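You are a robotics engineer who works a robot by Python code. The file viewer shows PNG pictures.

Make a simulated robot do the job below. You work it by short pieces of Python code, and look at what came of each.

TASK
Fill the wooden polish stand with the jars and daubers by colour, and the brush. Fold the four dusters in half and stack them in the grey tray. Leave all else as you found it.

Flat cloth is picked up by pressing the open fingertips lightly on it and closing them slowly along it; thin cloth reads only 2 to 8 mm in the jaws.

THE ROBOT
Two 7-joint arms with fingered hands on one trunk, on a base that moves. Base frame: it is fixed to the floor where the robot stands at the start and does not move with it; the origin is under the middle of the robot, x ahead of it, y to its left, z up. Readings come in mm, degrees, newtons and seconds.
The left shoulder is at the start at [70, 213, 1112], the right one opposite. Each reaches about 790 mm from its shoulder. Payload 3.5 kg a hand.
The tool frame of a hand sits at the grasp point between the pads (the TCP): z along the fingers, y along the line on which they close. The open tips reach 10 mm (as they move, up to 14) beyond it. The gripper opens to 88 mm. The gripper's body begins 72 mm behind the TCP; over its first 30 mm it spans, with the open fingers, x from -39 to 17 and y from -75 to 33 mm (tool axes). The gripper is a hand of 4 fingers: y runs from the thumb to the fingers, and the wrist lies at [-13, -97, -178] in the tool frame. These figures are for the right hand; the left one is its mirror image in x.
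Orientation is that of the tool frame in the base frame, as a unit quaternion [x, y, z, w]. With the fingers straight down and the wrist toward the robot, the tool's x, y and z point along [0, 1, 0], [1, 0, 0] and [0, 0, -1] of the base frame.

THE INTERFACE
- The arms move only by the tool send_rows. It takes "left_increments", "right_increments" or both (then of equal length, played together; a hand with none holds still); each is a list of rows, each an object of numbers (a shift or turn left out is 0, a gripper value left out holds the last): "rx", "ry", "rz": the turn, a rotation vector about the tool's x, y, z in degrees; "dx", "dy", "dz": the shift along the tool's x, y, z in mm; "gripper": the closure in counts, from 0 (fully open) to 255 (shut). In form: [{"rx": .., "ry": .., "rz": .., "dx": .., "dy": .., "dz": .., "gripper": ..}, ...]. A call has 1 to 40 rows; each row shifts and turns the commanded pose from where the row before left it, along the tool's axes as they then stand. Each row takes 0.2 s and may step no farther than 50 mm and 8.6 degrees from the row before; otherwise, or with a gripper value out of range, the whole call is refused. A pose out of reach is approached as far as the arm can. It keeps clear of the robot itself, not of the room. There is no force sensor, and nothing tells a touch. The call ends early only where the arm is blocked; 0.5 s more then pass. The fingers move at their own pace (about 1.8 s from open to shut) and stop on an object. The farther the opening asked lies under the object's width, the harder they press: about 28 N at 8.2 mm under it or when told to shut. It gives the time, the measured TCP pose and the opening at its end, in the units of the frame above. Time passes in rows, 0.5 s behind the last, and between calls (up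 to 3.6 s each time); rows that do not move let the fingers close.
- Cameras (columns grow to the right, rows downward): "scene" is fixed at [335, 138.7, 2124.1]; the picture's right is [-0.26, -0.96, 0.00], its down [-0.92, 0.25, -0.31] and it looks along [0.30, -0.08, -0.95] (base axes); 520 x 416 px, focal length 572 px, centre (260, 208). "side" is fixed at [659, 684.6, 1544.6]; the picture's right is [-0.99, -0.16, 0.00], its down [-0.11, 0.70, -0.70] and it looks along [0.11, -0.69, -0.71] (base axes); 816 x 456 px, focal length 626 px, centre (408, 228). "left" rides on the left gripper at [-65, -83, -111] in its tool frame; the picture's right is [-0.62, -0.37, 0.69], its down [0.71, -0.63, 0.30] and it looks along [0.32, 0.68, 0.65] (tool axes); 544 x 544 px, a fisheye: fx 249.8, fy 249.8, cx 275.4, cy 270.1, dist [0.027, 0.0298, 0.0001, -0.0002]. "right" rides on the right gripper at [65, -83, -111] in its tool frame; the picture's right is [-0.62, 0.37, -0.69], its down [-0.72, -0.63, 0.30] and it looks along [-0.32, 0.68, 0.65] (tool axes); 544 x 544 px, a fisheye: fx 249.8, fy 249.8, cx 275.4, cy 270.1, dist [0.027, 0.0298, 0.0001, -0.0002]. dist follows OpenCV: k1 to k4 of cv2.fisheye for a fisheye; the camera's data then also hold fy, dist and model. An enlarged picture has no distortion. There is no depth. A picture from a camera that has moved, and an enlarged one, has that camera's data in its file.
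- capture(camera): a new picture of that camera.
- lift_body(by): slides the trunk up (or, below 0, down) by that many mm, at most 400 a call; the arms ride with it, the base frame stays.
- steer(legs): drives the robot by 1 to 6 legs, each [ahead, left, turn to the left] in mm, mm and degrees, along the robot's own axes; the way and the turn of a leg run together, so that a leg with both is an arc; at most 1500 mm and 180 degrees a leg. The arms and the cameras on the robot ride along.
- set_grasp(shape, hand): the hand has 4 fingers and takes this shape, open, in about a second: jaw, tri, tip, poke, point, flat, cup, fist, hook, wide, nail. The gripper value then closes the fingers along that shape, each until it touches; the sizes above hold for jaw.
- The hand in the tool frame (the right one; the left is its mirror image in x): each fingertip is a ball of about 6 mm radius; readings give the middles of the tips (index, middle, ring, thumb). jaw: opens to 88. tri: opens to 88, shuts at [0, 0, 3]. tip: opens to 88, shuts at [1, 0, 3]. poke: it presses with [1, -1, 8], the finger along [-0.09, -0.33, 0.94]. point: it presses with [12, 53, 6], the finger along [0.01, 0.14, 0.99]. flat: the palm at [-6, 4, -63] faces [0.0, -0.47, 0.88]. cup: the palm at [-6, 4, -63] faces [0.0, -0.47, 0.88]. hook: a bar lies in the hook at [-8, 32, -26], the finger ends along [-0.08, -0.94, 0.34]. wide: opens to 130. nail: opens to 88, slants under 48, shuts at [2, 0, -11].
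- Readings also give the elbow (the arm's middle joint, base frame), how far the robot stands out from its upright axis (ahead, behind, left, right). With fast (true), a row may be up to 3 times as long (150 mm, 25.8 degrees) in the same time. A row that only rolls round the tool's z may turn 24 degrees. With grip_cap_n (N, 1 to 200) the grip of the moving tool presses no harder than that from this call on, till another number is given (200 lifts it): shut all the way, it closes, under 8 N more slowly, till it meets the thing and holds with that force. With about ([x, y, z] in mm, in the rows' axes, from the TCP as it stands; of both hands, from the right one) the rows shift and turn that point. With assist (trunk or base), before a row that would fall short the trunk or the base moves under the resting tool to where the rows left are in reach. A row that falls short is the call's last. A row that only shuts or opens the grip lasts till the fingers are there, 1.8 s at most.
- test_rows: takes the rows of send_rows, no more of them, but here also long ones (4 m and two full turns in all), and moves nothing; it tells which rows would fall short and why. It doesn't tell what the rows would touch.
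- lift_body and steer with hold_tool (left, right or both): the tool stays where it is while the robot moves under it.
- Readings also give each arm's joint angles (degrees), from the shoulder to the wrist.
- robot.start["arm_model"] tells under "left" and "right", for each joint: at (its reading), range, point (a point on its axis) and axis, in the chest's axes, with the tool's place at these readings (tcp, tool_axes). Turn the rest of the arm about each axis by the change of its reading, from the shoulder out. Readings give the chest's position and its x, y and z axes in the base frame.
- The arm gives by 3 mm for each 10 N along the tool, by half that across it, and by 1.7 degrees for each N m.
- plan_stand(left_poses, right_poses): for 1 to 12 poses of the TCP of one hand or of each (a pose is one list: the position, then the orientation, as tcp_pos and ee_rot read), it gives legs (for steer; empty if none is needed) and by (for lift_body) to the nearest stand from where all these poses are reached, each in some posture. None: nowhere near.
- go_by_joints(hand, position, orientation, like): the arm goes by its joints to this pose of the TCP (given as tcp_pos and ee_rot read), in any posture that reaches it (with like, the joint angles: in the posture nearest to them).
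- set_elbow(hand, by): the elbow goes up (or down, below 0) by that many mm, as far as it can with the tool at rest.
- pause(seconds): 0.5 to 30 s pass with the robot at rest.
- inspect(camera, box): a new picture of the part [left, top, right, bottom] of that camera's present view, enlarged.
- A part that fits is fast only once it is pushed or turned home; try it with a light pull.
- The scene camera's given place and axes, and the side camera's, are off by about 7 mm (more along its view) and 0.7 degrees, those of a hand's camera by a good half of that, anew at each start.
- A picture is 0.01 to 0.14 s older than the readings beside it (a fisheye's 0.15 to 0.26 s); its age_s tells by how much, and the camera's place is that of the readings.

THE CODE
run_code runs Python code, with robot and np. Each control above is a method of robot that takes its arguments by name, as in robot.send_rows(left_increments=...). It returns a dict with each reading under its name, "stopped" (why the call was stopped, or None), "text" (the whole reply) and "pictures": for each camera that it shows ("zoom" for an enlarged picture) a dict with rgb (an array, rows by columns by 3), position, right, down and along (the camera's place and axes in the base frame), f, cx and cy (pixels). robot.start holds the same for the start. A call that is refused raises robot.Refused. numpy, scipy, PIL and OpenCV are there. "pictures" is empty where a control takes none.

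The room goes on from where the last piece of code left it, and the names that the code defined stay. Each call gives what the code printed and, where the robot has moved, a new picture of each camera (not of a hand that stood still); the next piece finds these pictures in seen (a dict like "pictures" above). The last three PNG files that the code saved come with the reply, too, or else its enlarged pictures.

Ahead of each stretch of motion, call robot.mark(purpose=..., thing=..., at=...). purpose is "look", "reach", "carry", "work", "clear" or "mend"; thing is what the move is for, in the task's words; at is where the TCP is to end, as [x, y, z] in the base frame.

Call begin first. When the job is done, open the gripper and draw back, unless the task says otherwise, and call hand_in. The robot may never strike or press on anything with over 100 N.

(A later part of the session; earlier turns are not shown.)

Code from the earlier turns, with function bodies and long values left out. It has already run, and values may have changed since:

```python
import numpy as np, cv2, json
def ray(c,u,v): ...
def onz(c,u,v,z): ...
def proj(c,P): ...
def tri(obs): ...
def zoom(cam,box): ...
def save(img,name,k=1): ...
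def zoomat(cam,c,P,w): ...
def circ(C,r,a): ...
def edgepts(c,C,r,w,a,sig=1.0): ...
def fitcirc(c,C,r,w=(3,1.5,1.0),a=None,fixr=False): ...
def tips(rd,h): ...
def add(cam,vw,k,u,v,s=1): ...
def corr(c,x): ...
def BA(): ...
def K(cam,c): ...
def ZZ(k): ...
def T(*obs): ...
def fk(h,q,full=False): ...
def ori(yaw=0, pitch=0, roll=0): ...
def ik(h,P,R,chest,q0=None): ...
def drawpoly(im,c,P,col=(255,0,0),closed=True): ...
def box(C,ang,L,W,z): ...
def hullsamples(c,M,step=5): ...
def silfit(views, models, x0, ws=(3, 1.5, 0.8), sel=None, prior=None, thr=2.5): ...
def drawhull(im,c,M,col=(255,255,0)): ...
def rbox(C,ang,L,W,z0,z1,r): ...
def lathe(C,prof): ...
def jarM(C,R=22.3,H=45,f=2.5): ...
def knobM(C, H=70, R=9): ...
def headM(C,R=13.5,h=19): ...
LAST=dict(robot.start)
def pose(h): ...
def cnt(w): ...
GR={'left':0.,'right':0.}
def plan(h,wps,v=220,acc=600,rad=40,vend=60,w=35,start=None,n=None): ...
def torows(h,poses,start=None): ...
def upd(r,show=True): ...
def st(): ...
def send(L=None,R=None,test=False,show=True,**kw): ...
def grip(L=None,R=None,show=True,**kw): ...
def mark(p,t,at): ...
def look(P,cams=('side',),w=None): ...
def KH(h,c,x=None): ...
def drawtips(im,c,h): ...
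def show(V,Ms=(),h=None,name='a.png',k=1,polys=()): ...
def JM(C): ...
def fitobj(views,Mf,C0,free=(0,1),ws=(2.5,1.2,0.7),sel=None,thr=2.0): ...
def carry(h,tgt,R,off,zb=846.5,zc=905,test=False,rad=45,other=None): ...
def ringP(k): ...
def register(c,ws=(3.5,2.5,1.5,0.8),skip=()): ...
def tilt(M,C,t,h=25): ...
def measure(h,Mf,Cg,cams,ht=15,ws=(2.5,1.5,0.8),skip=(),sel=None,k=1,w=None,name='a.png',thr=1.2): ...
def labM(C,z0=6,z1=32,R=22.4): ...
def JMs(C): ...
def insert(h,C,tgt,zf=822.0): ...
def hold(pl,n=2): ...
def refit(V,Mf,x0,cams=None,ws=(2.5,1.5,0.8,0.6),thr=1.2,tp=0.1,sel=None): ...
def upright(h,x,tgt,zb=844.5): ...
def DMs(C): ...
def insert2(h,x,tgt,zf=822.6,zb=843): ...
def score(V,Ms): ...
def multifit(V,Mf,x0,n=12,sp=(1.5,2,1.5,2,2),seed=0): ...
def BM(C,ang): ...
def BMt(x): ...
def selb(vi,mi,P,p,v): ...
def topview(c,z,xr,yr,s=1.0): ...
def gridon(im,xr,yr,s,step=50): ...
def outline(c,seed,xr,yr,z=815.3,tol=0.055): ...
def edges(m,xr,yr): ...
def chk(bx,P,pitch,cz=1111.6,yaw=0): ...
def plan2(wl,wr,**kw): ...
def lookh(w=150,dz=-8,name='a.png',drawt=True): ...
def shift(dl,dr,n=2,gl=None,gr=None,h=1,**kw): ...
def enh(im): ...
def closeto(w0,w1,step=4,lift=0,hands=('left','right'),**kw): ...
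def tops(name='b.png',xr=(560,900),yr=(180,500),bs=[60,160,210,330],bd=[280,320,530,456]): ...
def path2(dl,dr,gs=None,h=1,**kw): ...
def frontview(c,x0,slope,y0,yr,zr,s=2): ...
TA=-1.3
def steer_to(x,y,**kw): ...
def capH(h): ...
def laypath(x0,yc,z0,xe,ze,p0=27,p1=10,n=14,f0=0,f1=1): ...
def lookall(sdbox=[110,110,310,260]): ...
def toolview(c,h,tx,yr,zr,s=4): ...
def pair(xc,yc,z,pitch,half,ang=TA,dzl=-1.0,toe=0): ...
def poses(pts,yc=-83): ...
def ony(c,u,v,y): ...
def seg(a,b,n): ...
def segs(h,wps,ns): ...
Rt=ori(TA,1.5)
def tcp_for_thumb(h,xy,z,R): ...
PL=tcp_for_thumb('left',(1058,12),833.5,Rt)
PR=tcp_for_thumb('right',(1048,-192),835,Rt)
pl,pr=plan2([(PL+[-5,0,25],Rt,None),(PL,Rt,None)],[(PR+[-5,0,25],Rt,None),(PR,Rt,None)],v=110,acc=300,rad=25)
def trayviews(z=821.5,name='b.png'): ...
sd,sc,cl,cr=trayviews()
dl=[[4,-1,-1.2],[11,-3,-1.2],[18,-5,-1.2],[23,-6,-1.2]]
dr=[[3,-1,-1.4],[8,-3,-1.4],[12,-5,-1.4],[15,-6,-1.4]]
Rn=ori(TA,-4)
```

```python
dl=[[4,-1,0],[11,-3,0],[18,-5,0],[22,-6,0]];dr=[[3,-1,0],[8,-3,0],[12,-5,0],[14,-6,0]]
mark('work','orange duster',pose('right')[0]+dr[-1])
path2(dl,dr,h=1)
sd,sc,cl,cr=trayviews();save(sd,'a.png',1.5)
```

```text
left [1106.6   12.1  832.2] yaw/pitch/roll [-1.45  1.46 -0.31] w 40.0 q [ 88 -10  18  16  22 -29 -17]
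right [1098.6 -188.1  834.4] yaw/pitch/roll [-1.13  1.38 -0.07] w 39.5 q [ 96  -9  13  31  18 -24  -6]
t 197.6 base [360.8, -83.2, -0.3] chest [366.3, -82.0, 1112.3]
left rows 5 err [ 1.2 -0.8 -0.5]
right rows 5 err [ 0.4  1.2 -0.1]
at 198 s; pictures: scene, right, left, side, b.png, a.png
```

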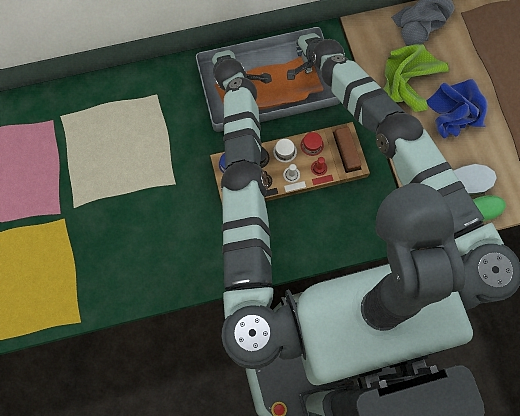

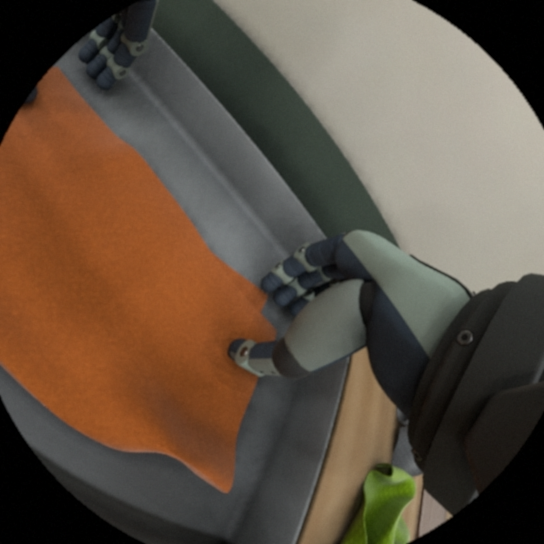

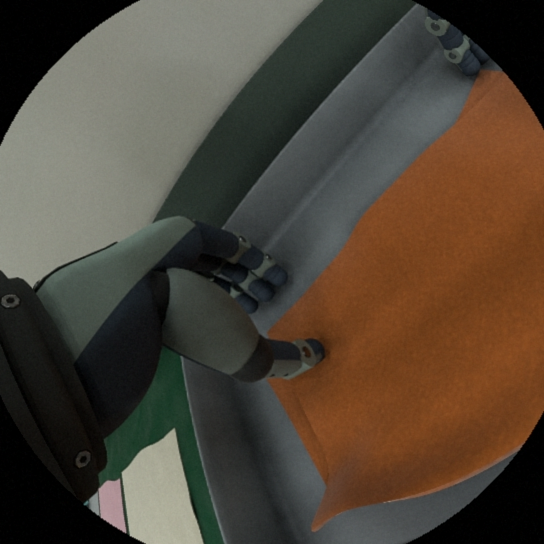

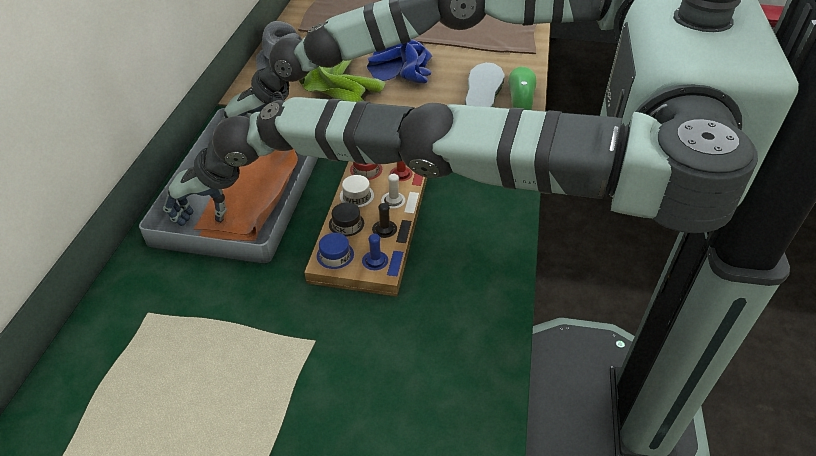

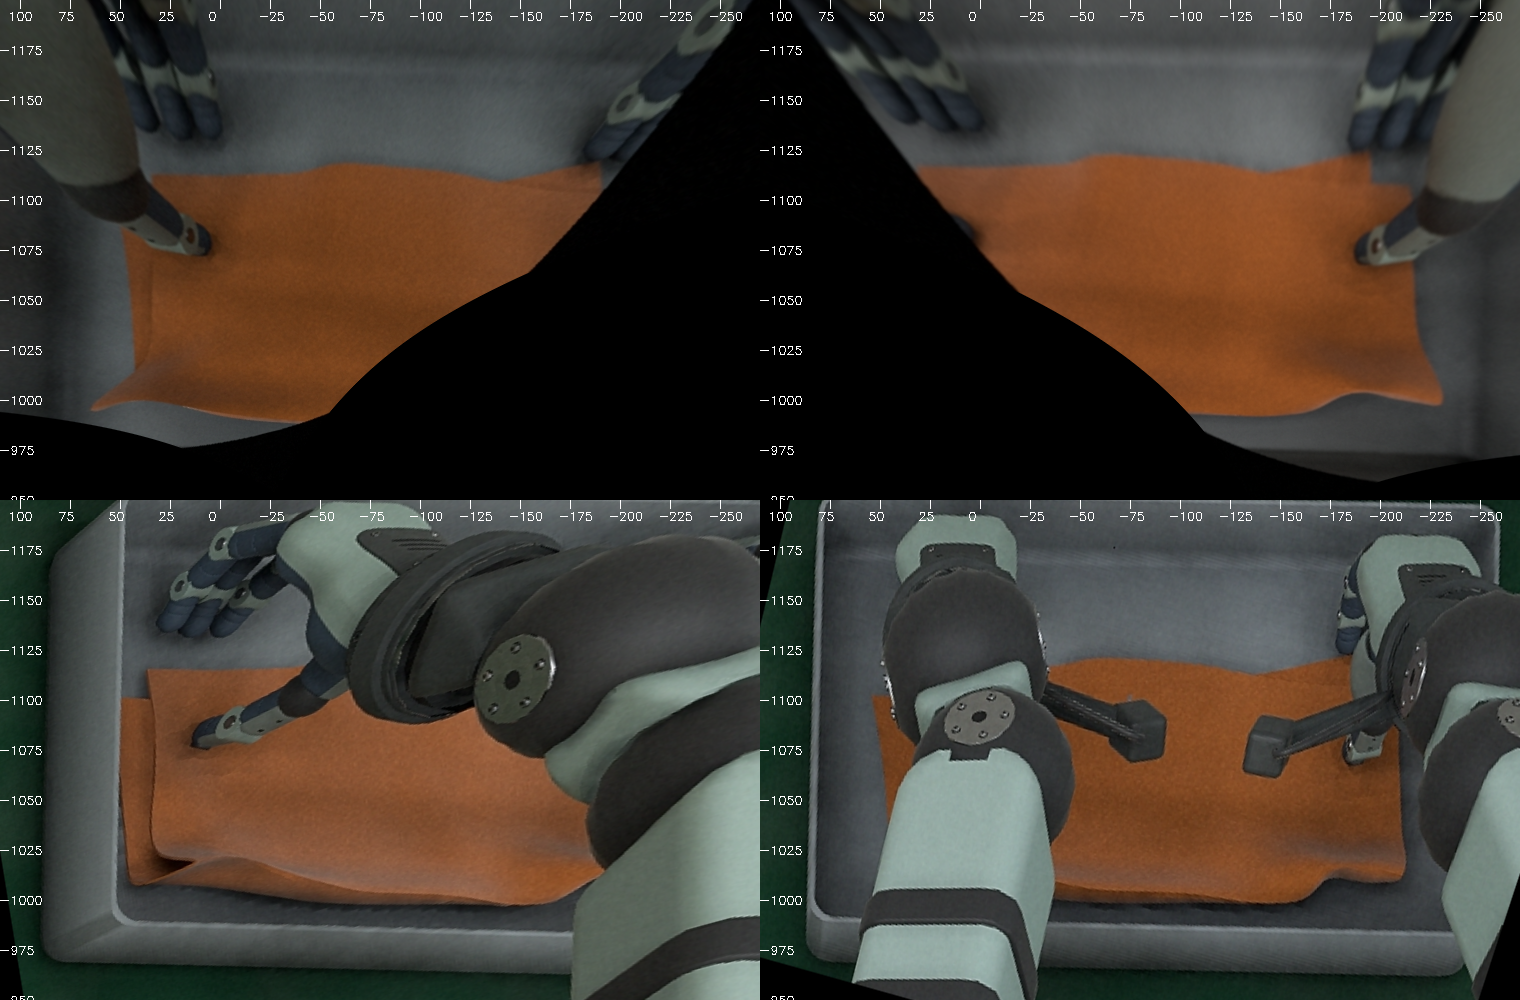

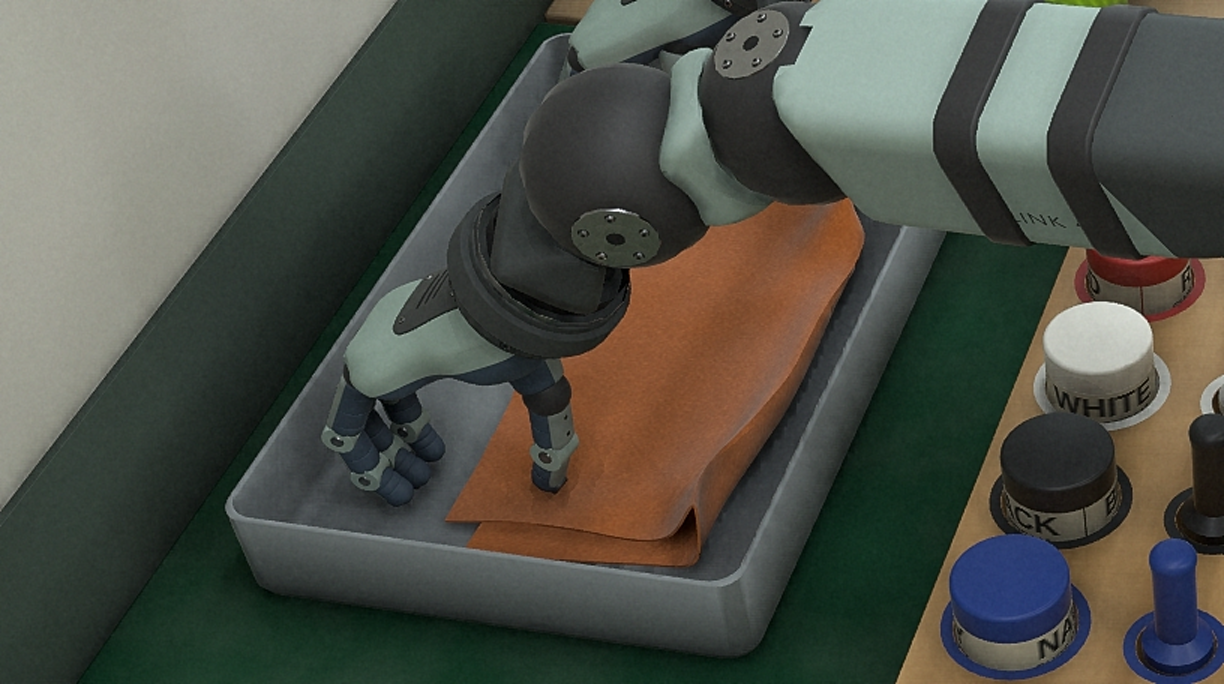

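```python
Rp=ori(TA,19)
PL=np.array([1103,18,862.]);PR=np.array([1112,-186,862.])
pl,pr=plan2([(pose('left')[0]+[-3,0,12],ori(TA,4),None),(PL,Rp,None)],[(pose('right')[0]+[0,0,12],ori(TA,4),None),(PR,Rp,None)],v=90,acc=300,rad=8,w=30)
mark('reach','orange duster',PR)
send(pl,pr)
try:
    upd(robot.set_grasp(shape='poke',hand='both'))
except robot.Refused as e:
    print(e);upd(robot.set_grasp(shape='poke',hand='left'),False);upd(robot.set_grasp(shape='poke',hand='right'))
print(LAST['left_fingertips'],LAST['right_fingertips']);print(tips(LAST,'left'),tips(LAST,'right'))
V=lookh(w=200,dz=-25,name='c.png')
sd,sc,cl,cr=trayviews();save(sd,'a.png',1.5)
```

```text
left [1101.4   18.9  861.6] yaw/pitch/roll [-1.25 18.8   0.13] w 40.0 q [105   3  32  60  22  14 -19]
right [1111.4 -187.   860.5] yaw/pitch/roll [-1.44 18.88  0.24] w 39.5 q [105  -7  15  54  17   7  -2]
t 199.3 base [360.8, -83.2, -0.3] chest [366.8, -81.9, 1112.3]
left rows 6 err [-1.6  0.9 -0.4]
right rows 6 err [-0.6 -1.  -1.5]
no such shape or hand
left [1101.1   19.   862. ] yaw/pitch/roll [-1.24 18.72  0.04] w 0.0 q [105   3  32  60  22  14 -19]
right [1110.7 -187.1  861.3] yaw/pitch/roll [-1.44 18.88  0.24] w 0.0 q [105  -7  15  55  17   7  -2]
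t 202.5 base [360.8, -83.2, -0.3] chest [366.6, -81.9, 1112.3]
[[-1.4, 1.3, 2.5], [8.4, -3.3, -39.5], [21.1, -6.0, -46.1], [-4.4, -2.0, -33.9]] [[0.9, 5.9, 4.6], [-8.3, -3.4, -38.3], [-22.0, -4.8, -43.1], [7.9, 1.3, -31.8]]
[[1103.1    17.56  860.05]
 [1085.48   27.71  898.36]
 [1081.07   40.51  903.75]
 [1088.23   14.85  893.46]] [[1117.79 -186.36  858.86]
 [1094.89 -195.17  896.41]
 [1091.69 -208.81  900.44]
 [1101.83 -179.11  891.84]]
at 202 s; pictures: scene, right, left, side, c.png, b.png, a.png
```

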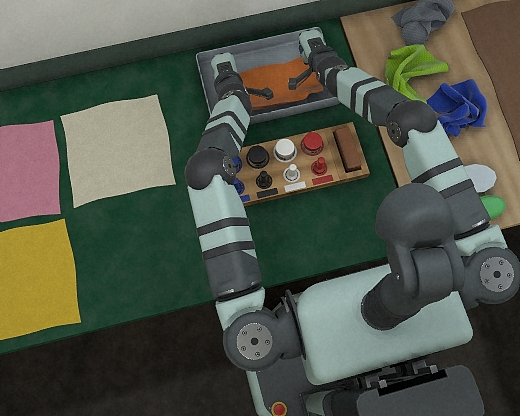

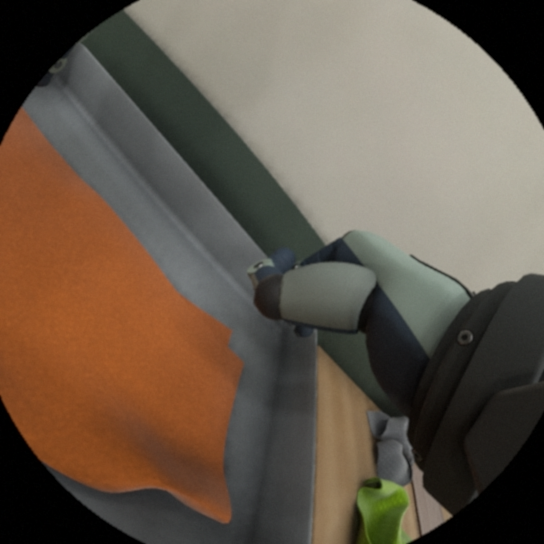

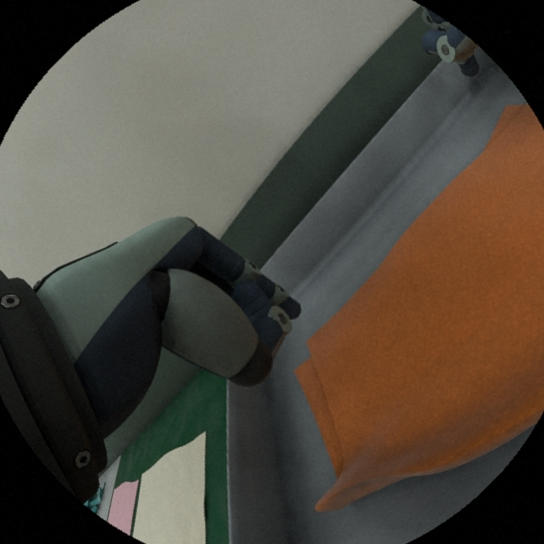

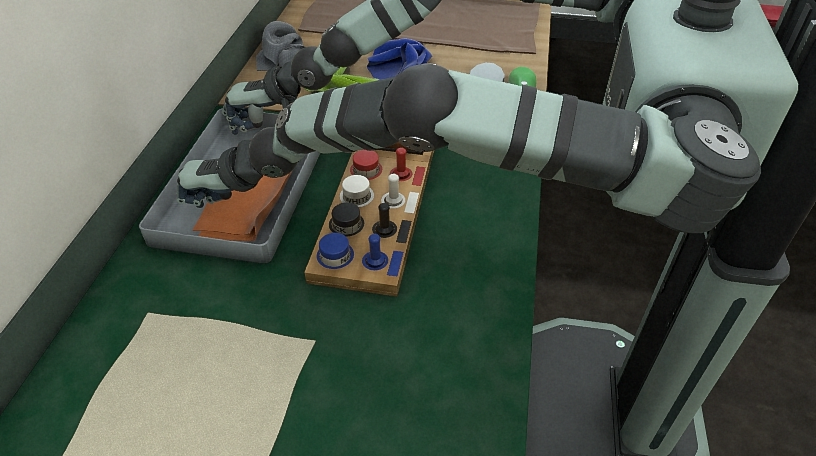

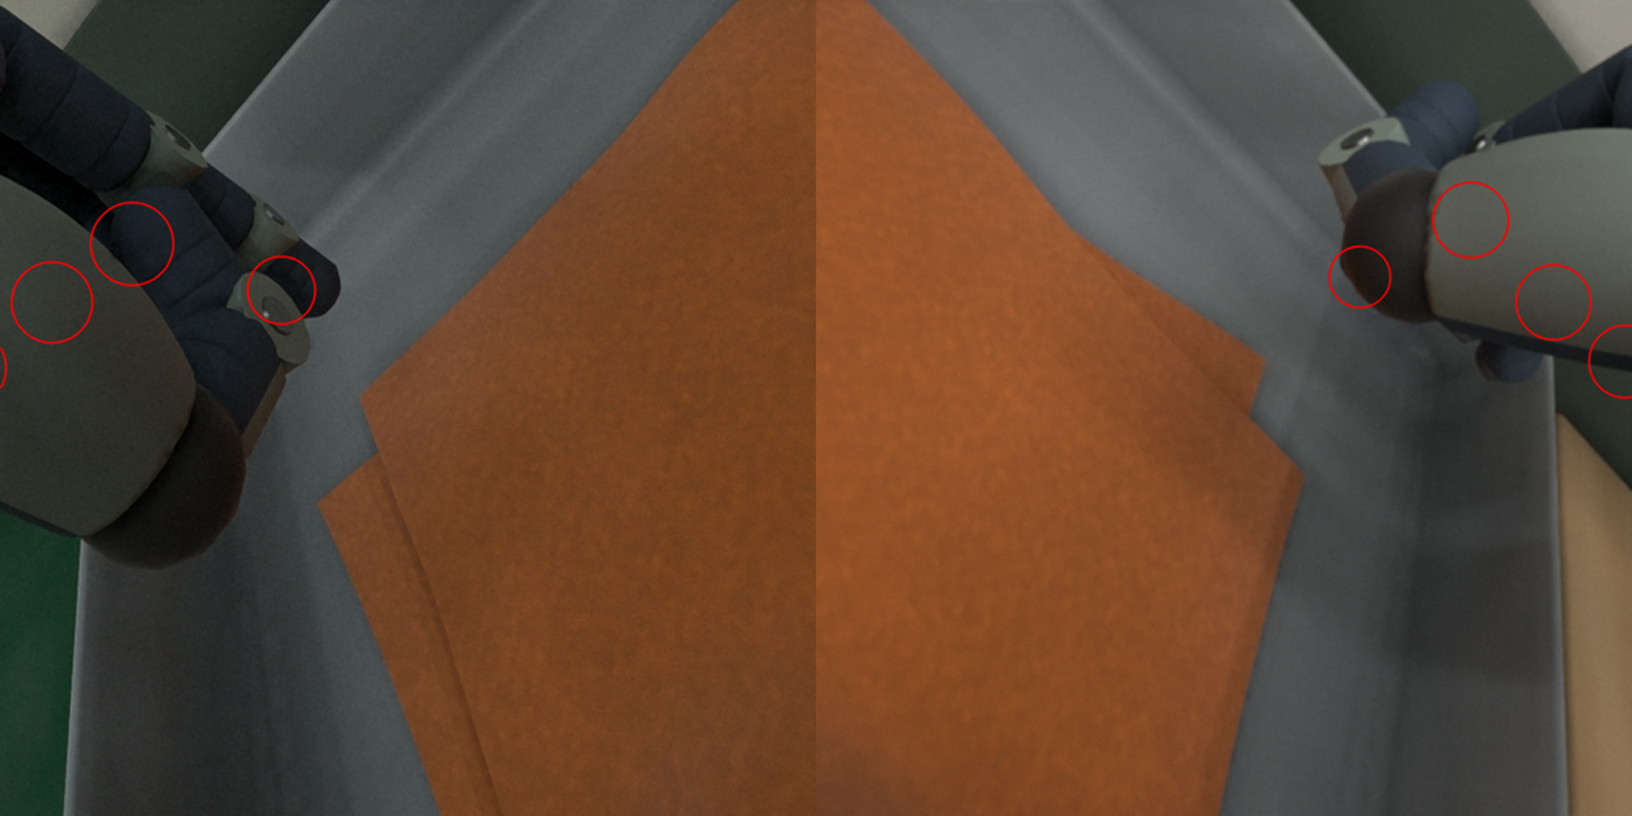

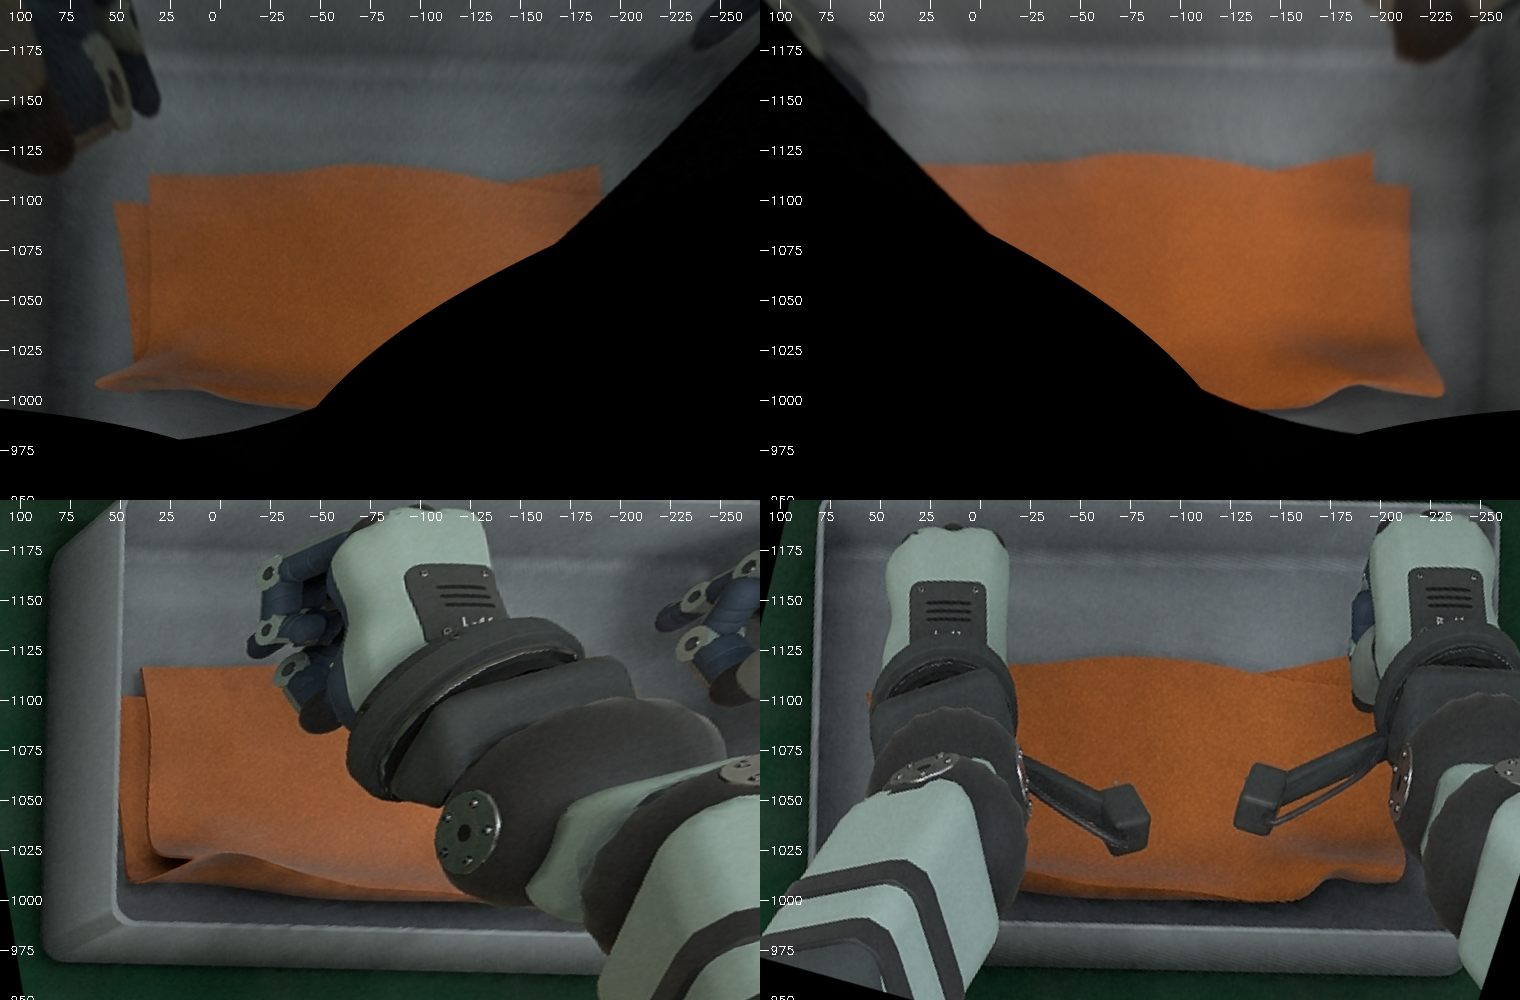

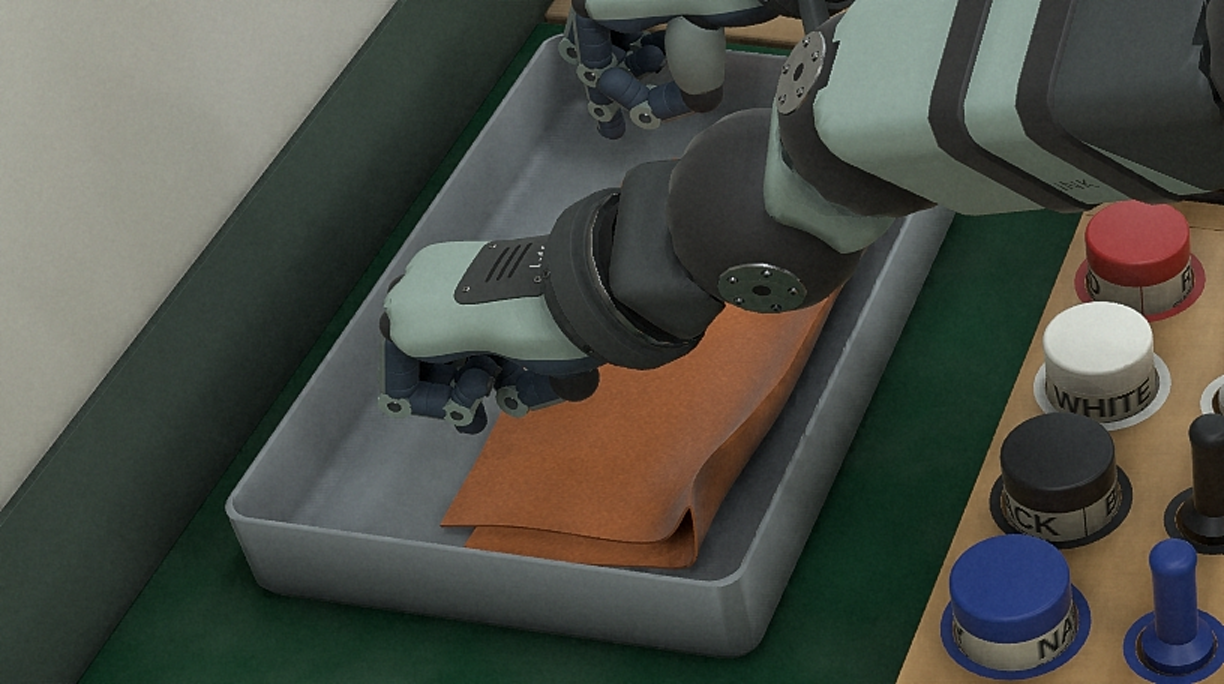

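```python
GR['left']=GR['right']=0.
def nog(pl): return [(p,r,None) for p,r,g in pl]
def tipto(h,xyz,k=0):
    P,Rr=pose(h);return P+np.array(xyz)-tips(LAST,h)[k]
PL=tipto('left',(1106,20,831));PR=tipto('right',(1118,-187,833))
pl,pr=plan2([(PL,None,None)],[(PR,None,None)],v=70,acc=300)
send(hold(nog(pl),1),hold(nog(pr),1))
print(LAST['left_fingertips'],LAST['right_fingertips']);print(tips(LAST,'left')[0],tips(LAST,'right')[0])
V=lookh(w=120,dz=-8,name='c.png')
sd=K('side',zoom('side',[165,100,300,250]));im=sd['rgb'].copy();drawtips(im,sd,'left');drawtips(im,sd,'right');save(im,'a.png',1.5)
```

```text
left [1103.9   22.1  833. ] yaw/pitch/roll [-1.24 18.72  0.04] w 0.0 q [100   2  30  56  19  14 -20]
right [1111.  -187.9  835.4] yaw/pitch/roll [-1.44 18.88  0.24] w 0.0 q [101  -7  15  51  16   8  -3]
t 203.8 base [360.8, -83.2, -0.3] chest [366.7, -81.9, 1112.3]
left rows 5 err [-0.1   0.66  0.05]
right rows 5 err [ 0.09 -0.16 -0.04]
[[-1.4, 1.3, 2.5], [8.4, -3.3, -39.5], [21.1, -6.0, -46.1], [-4.4, -2.0, -33.9]] [[1.5, 0.8, 3.5], [-7.5, -3.4, -38.6], [-21.5, -5.7, -45.3], [4.8, -2.6, -35.5]]
[1105.9    20.66  831.05] [1112.92 -186.43  832.35]
at 204 s; pictures: scene, right, left, side, c.png, a.png
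```

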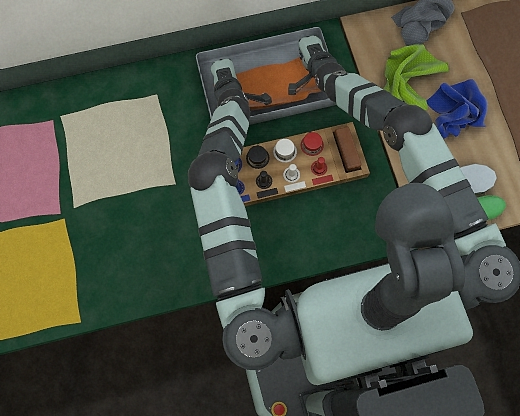

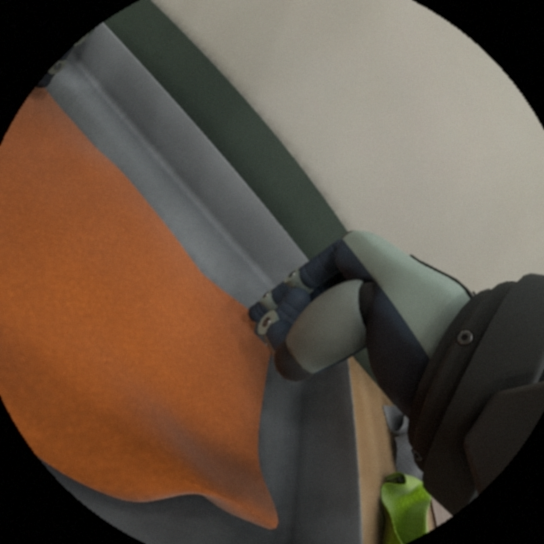

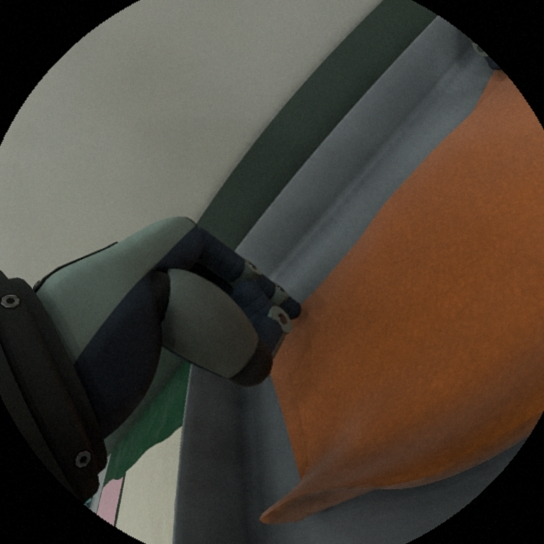

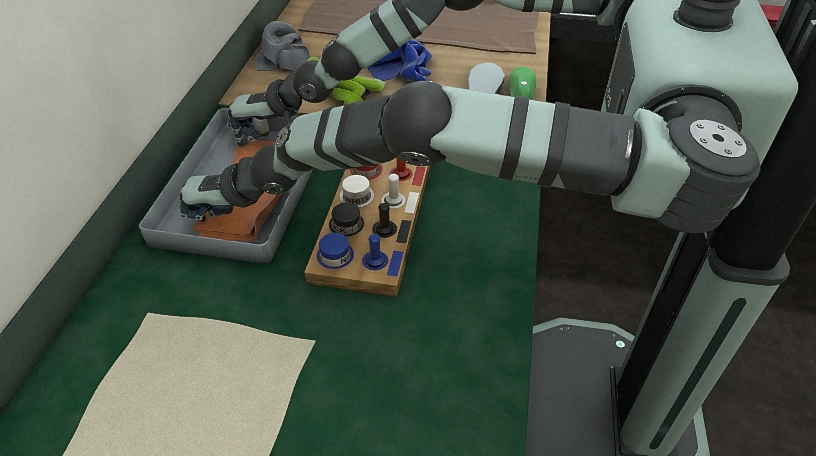

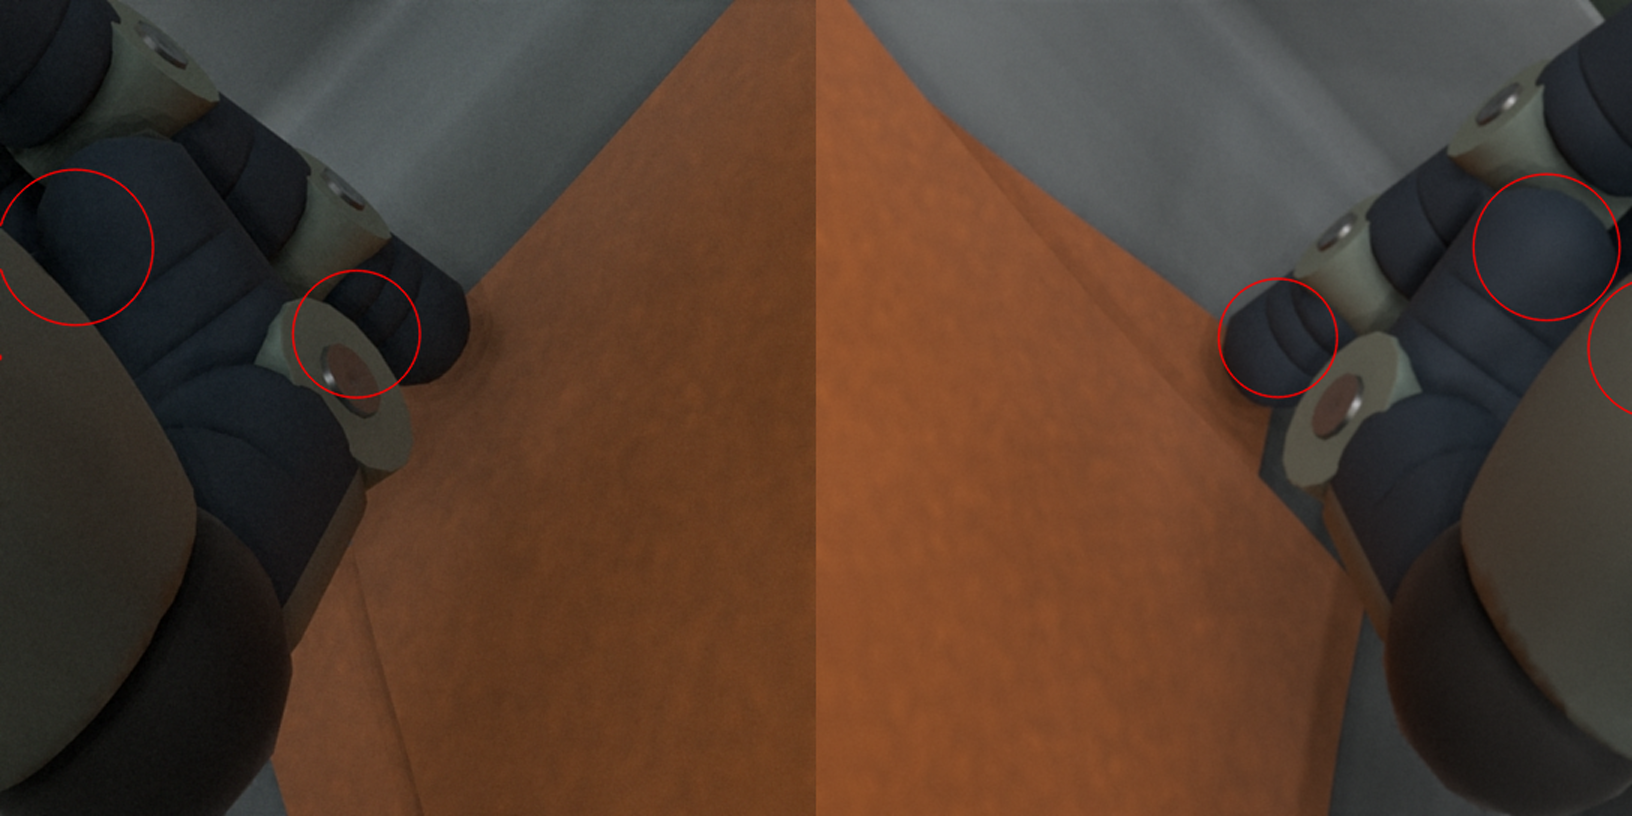

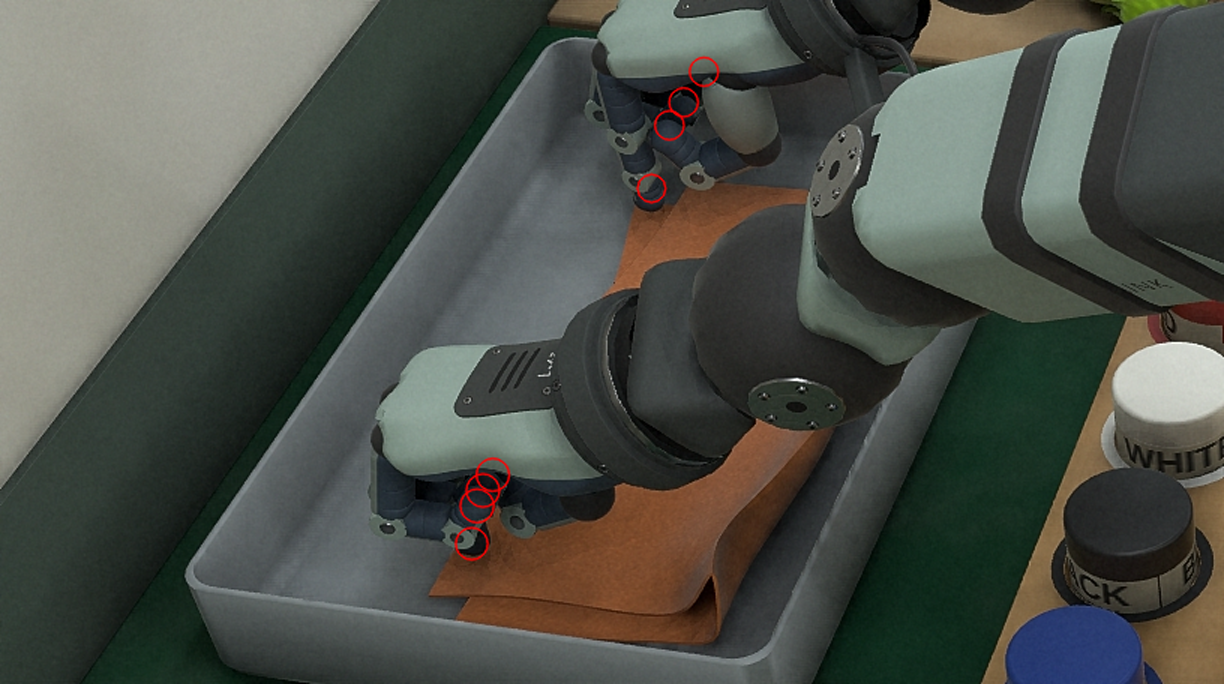

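```python
mark('work','orange duster',pose('right')[0]+[-1,-8,-6.5])
path2([[2,0,-3.5],[2.3,0,-6.5],[2.3,0,-6.5],[1,3,-6.5],[-1,7,-6.5],[-2,9,-6.5]],[[2,0,-3.5],[2.3,0,-6.5],[2.3,0,-6.5],[1,-3,-6.5],[-1,-7,-6.5],[-2,-9,-6.5]],h=1)
print(tips(LAST,'left')[0],tips(LAST,'right')[0])
V=lookh(w=160,dz=-8,name='c.png',drawt=False)
sd,sc,cl,cr=trayviews();save(sd,'a.png',1.5)
```

```text
left [1101.5   30.1  827.8] yaw/pitch/roll [-1.22 18.81 -0.04] w 0.0 q [100   3  30  57  18  15 -20]
right [1109.2 -196.2  830.1] yaw/pitch/roll [-1.45 18.96  0.32] w 0.0 q [101  -6  14  52  15   9  -3]
t 205.4 base [360.8, -83.2, -0.3] chest [365.9, -81.9, 1112.3]
left rows 7 err [-0.4 -1.   1.3]
right rows 7 err [0.2 0.7 1.2]
[1103.51   28.65  825.85] [1111.13 -194.73  827.06]
at 205 s; pictures: scene, right, left, side, c.png, b.png, a.png
```

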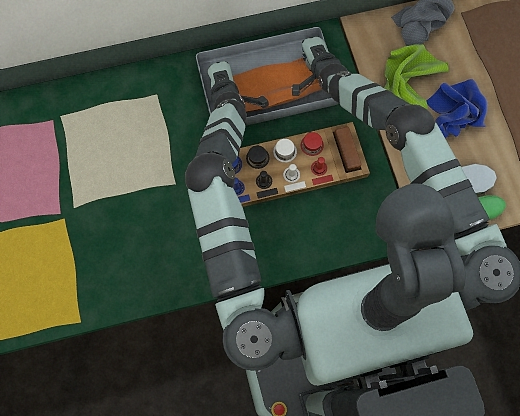

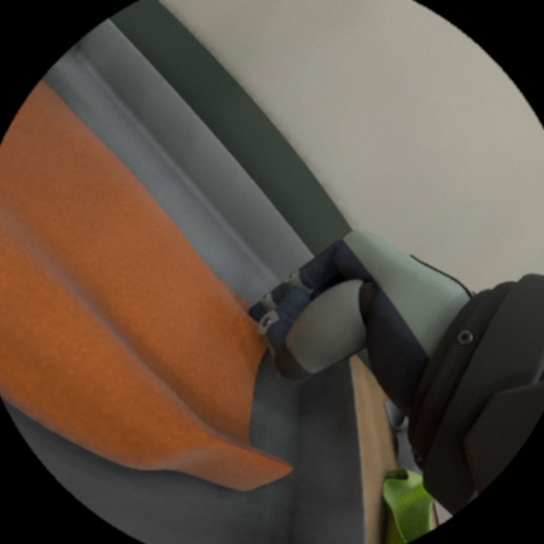

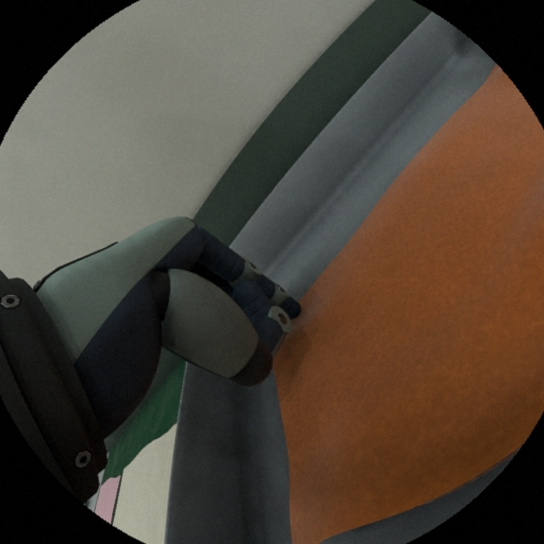

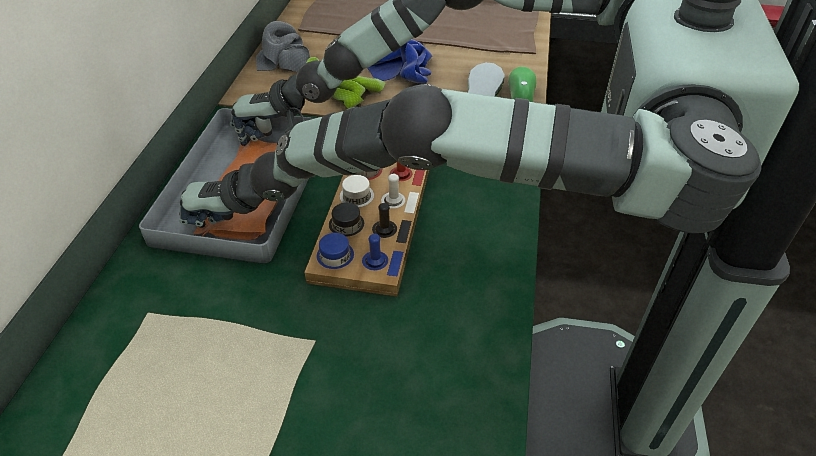

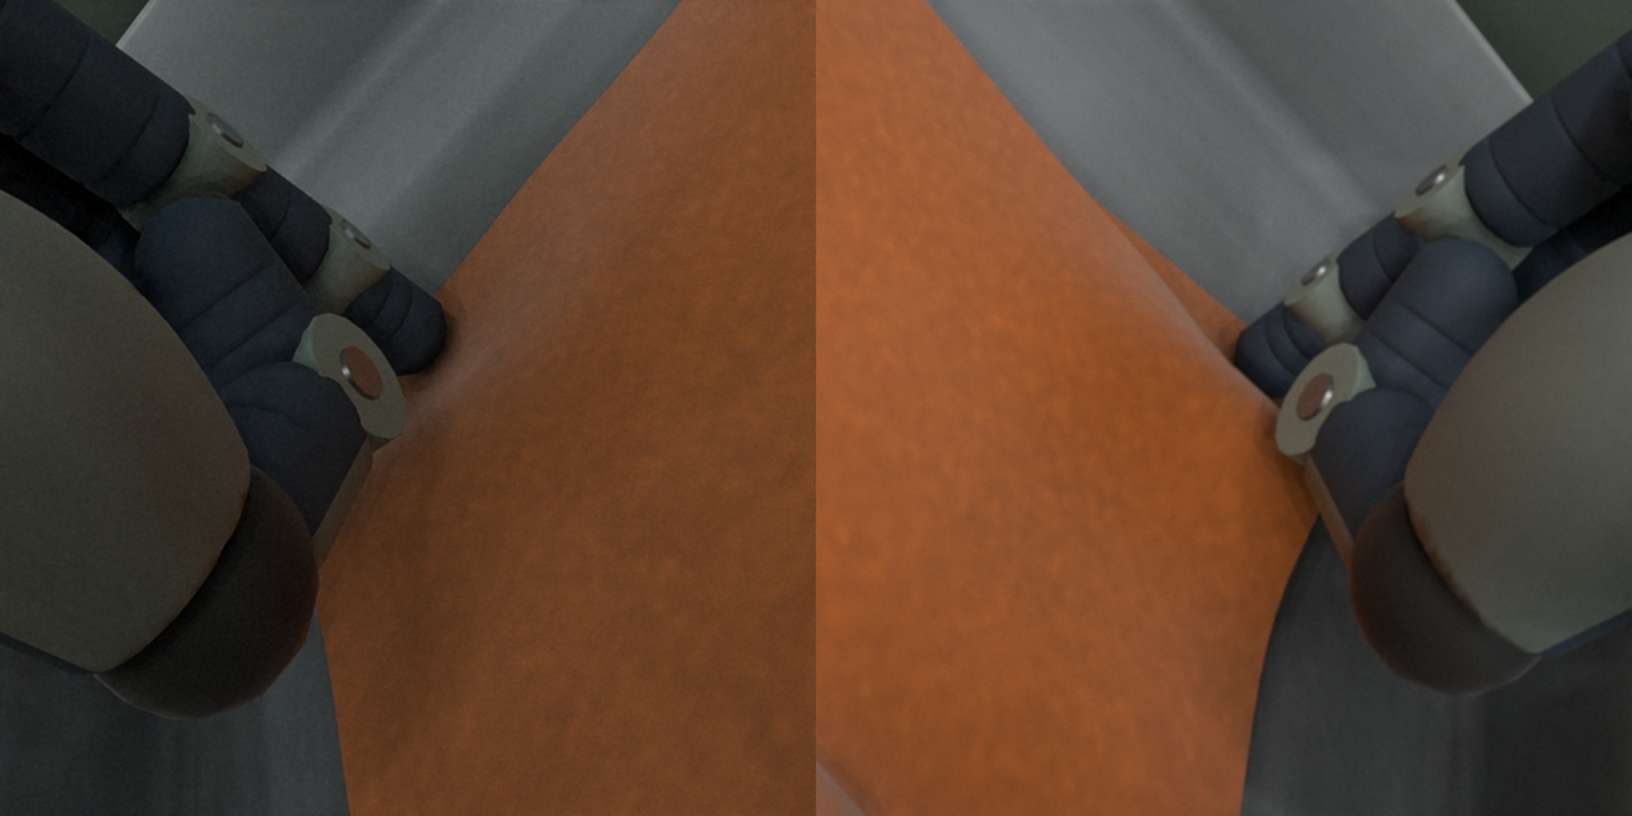

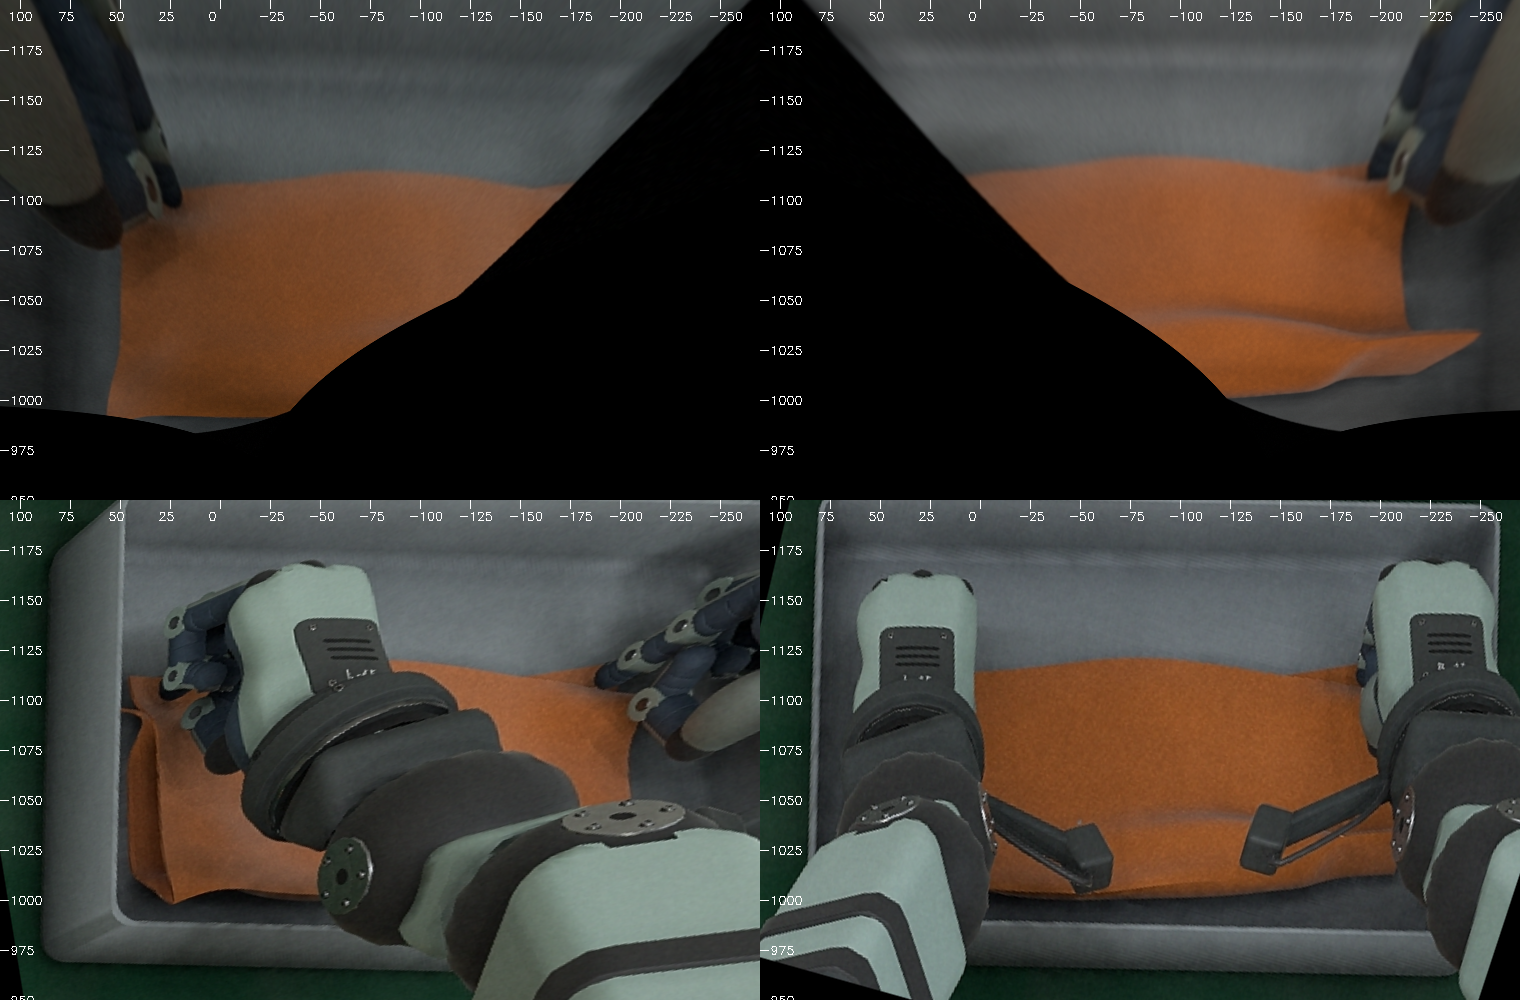

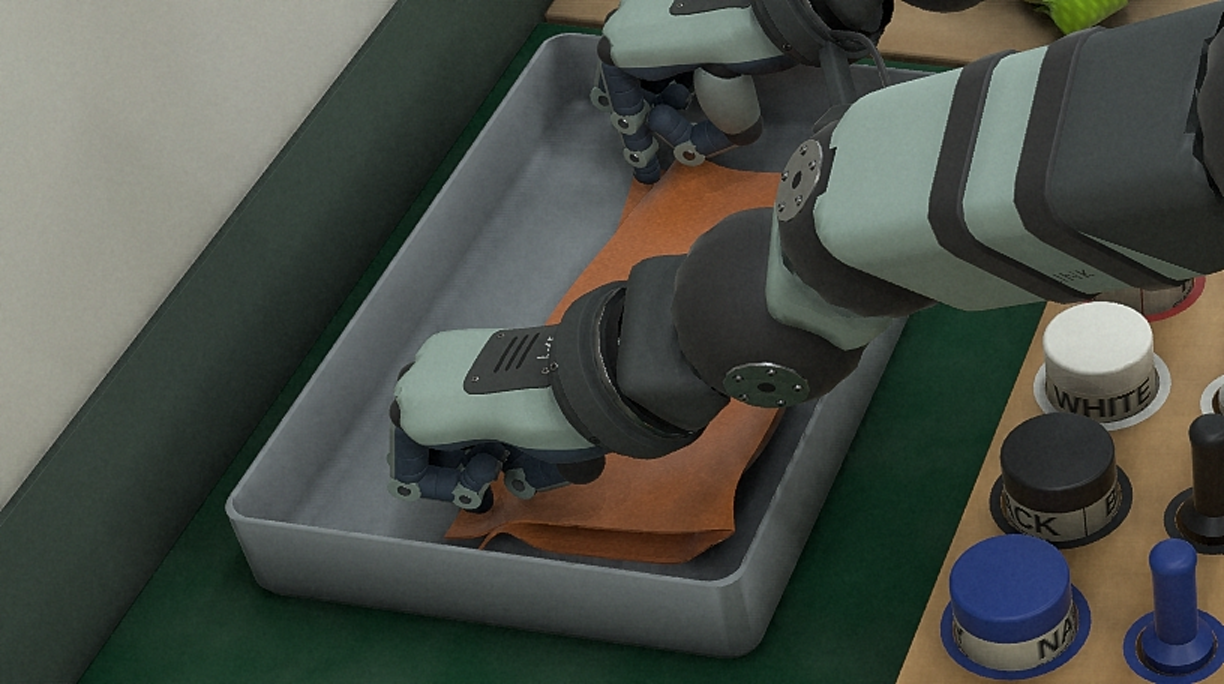

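```python
mark('clear','orange duster',pose('right')[0]+[0,0,40])
path2([[0,0,5],[0,0,15],[0,0,30],[0,0,40]],[[0,0,5],[0,0,15],[0,0,30],[0,0,40]],h=2)
V=lookh(w=260,dz=-50,name='c.png',drawt=False)
sd,sc,cl,cr=trayviews();save(sd,'a.png',1.5)
```

```text
left [1102.1   30.1  866.3] yaw/pitch/roll [-1.25 18.64  0.12] w 0.0 q [106   5  32  61  21  14 -21]
right [1108.8 -196.4  868.7] yaw/pitch/roll [-1.61 18.88  0.27] w 0.0 q [107  -6  15  57  16   7  -2]
t 207.8 base [360.8, -83.2, -0.3] chest [366.6, -81.9, 1111.8]
left rows 6 err [ 0.6  0.  -1.5]
right rows 6 err [-0.4 -0.2 -1.4]
at 208 s; pictures: scene, right, left, side, c.png, b.png, a.png
```

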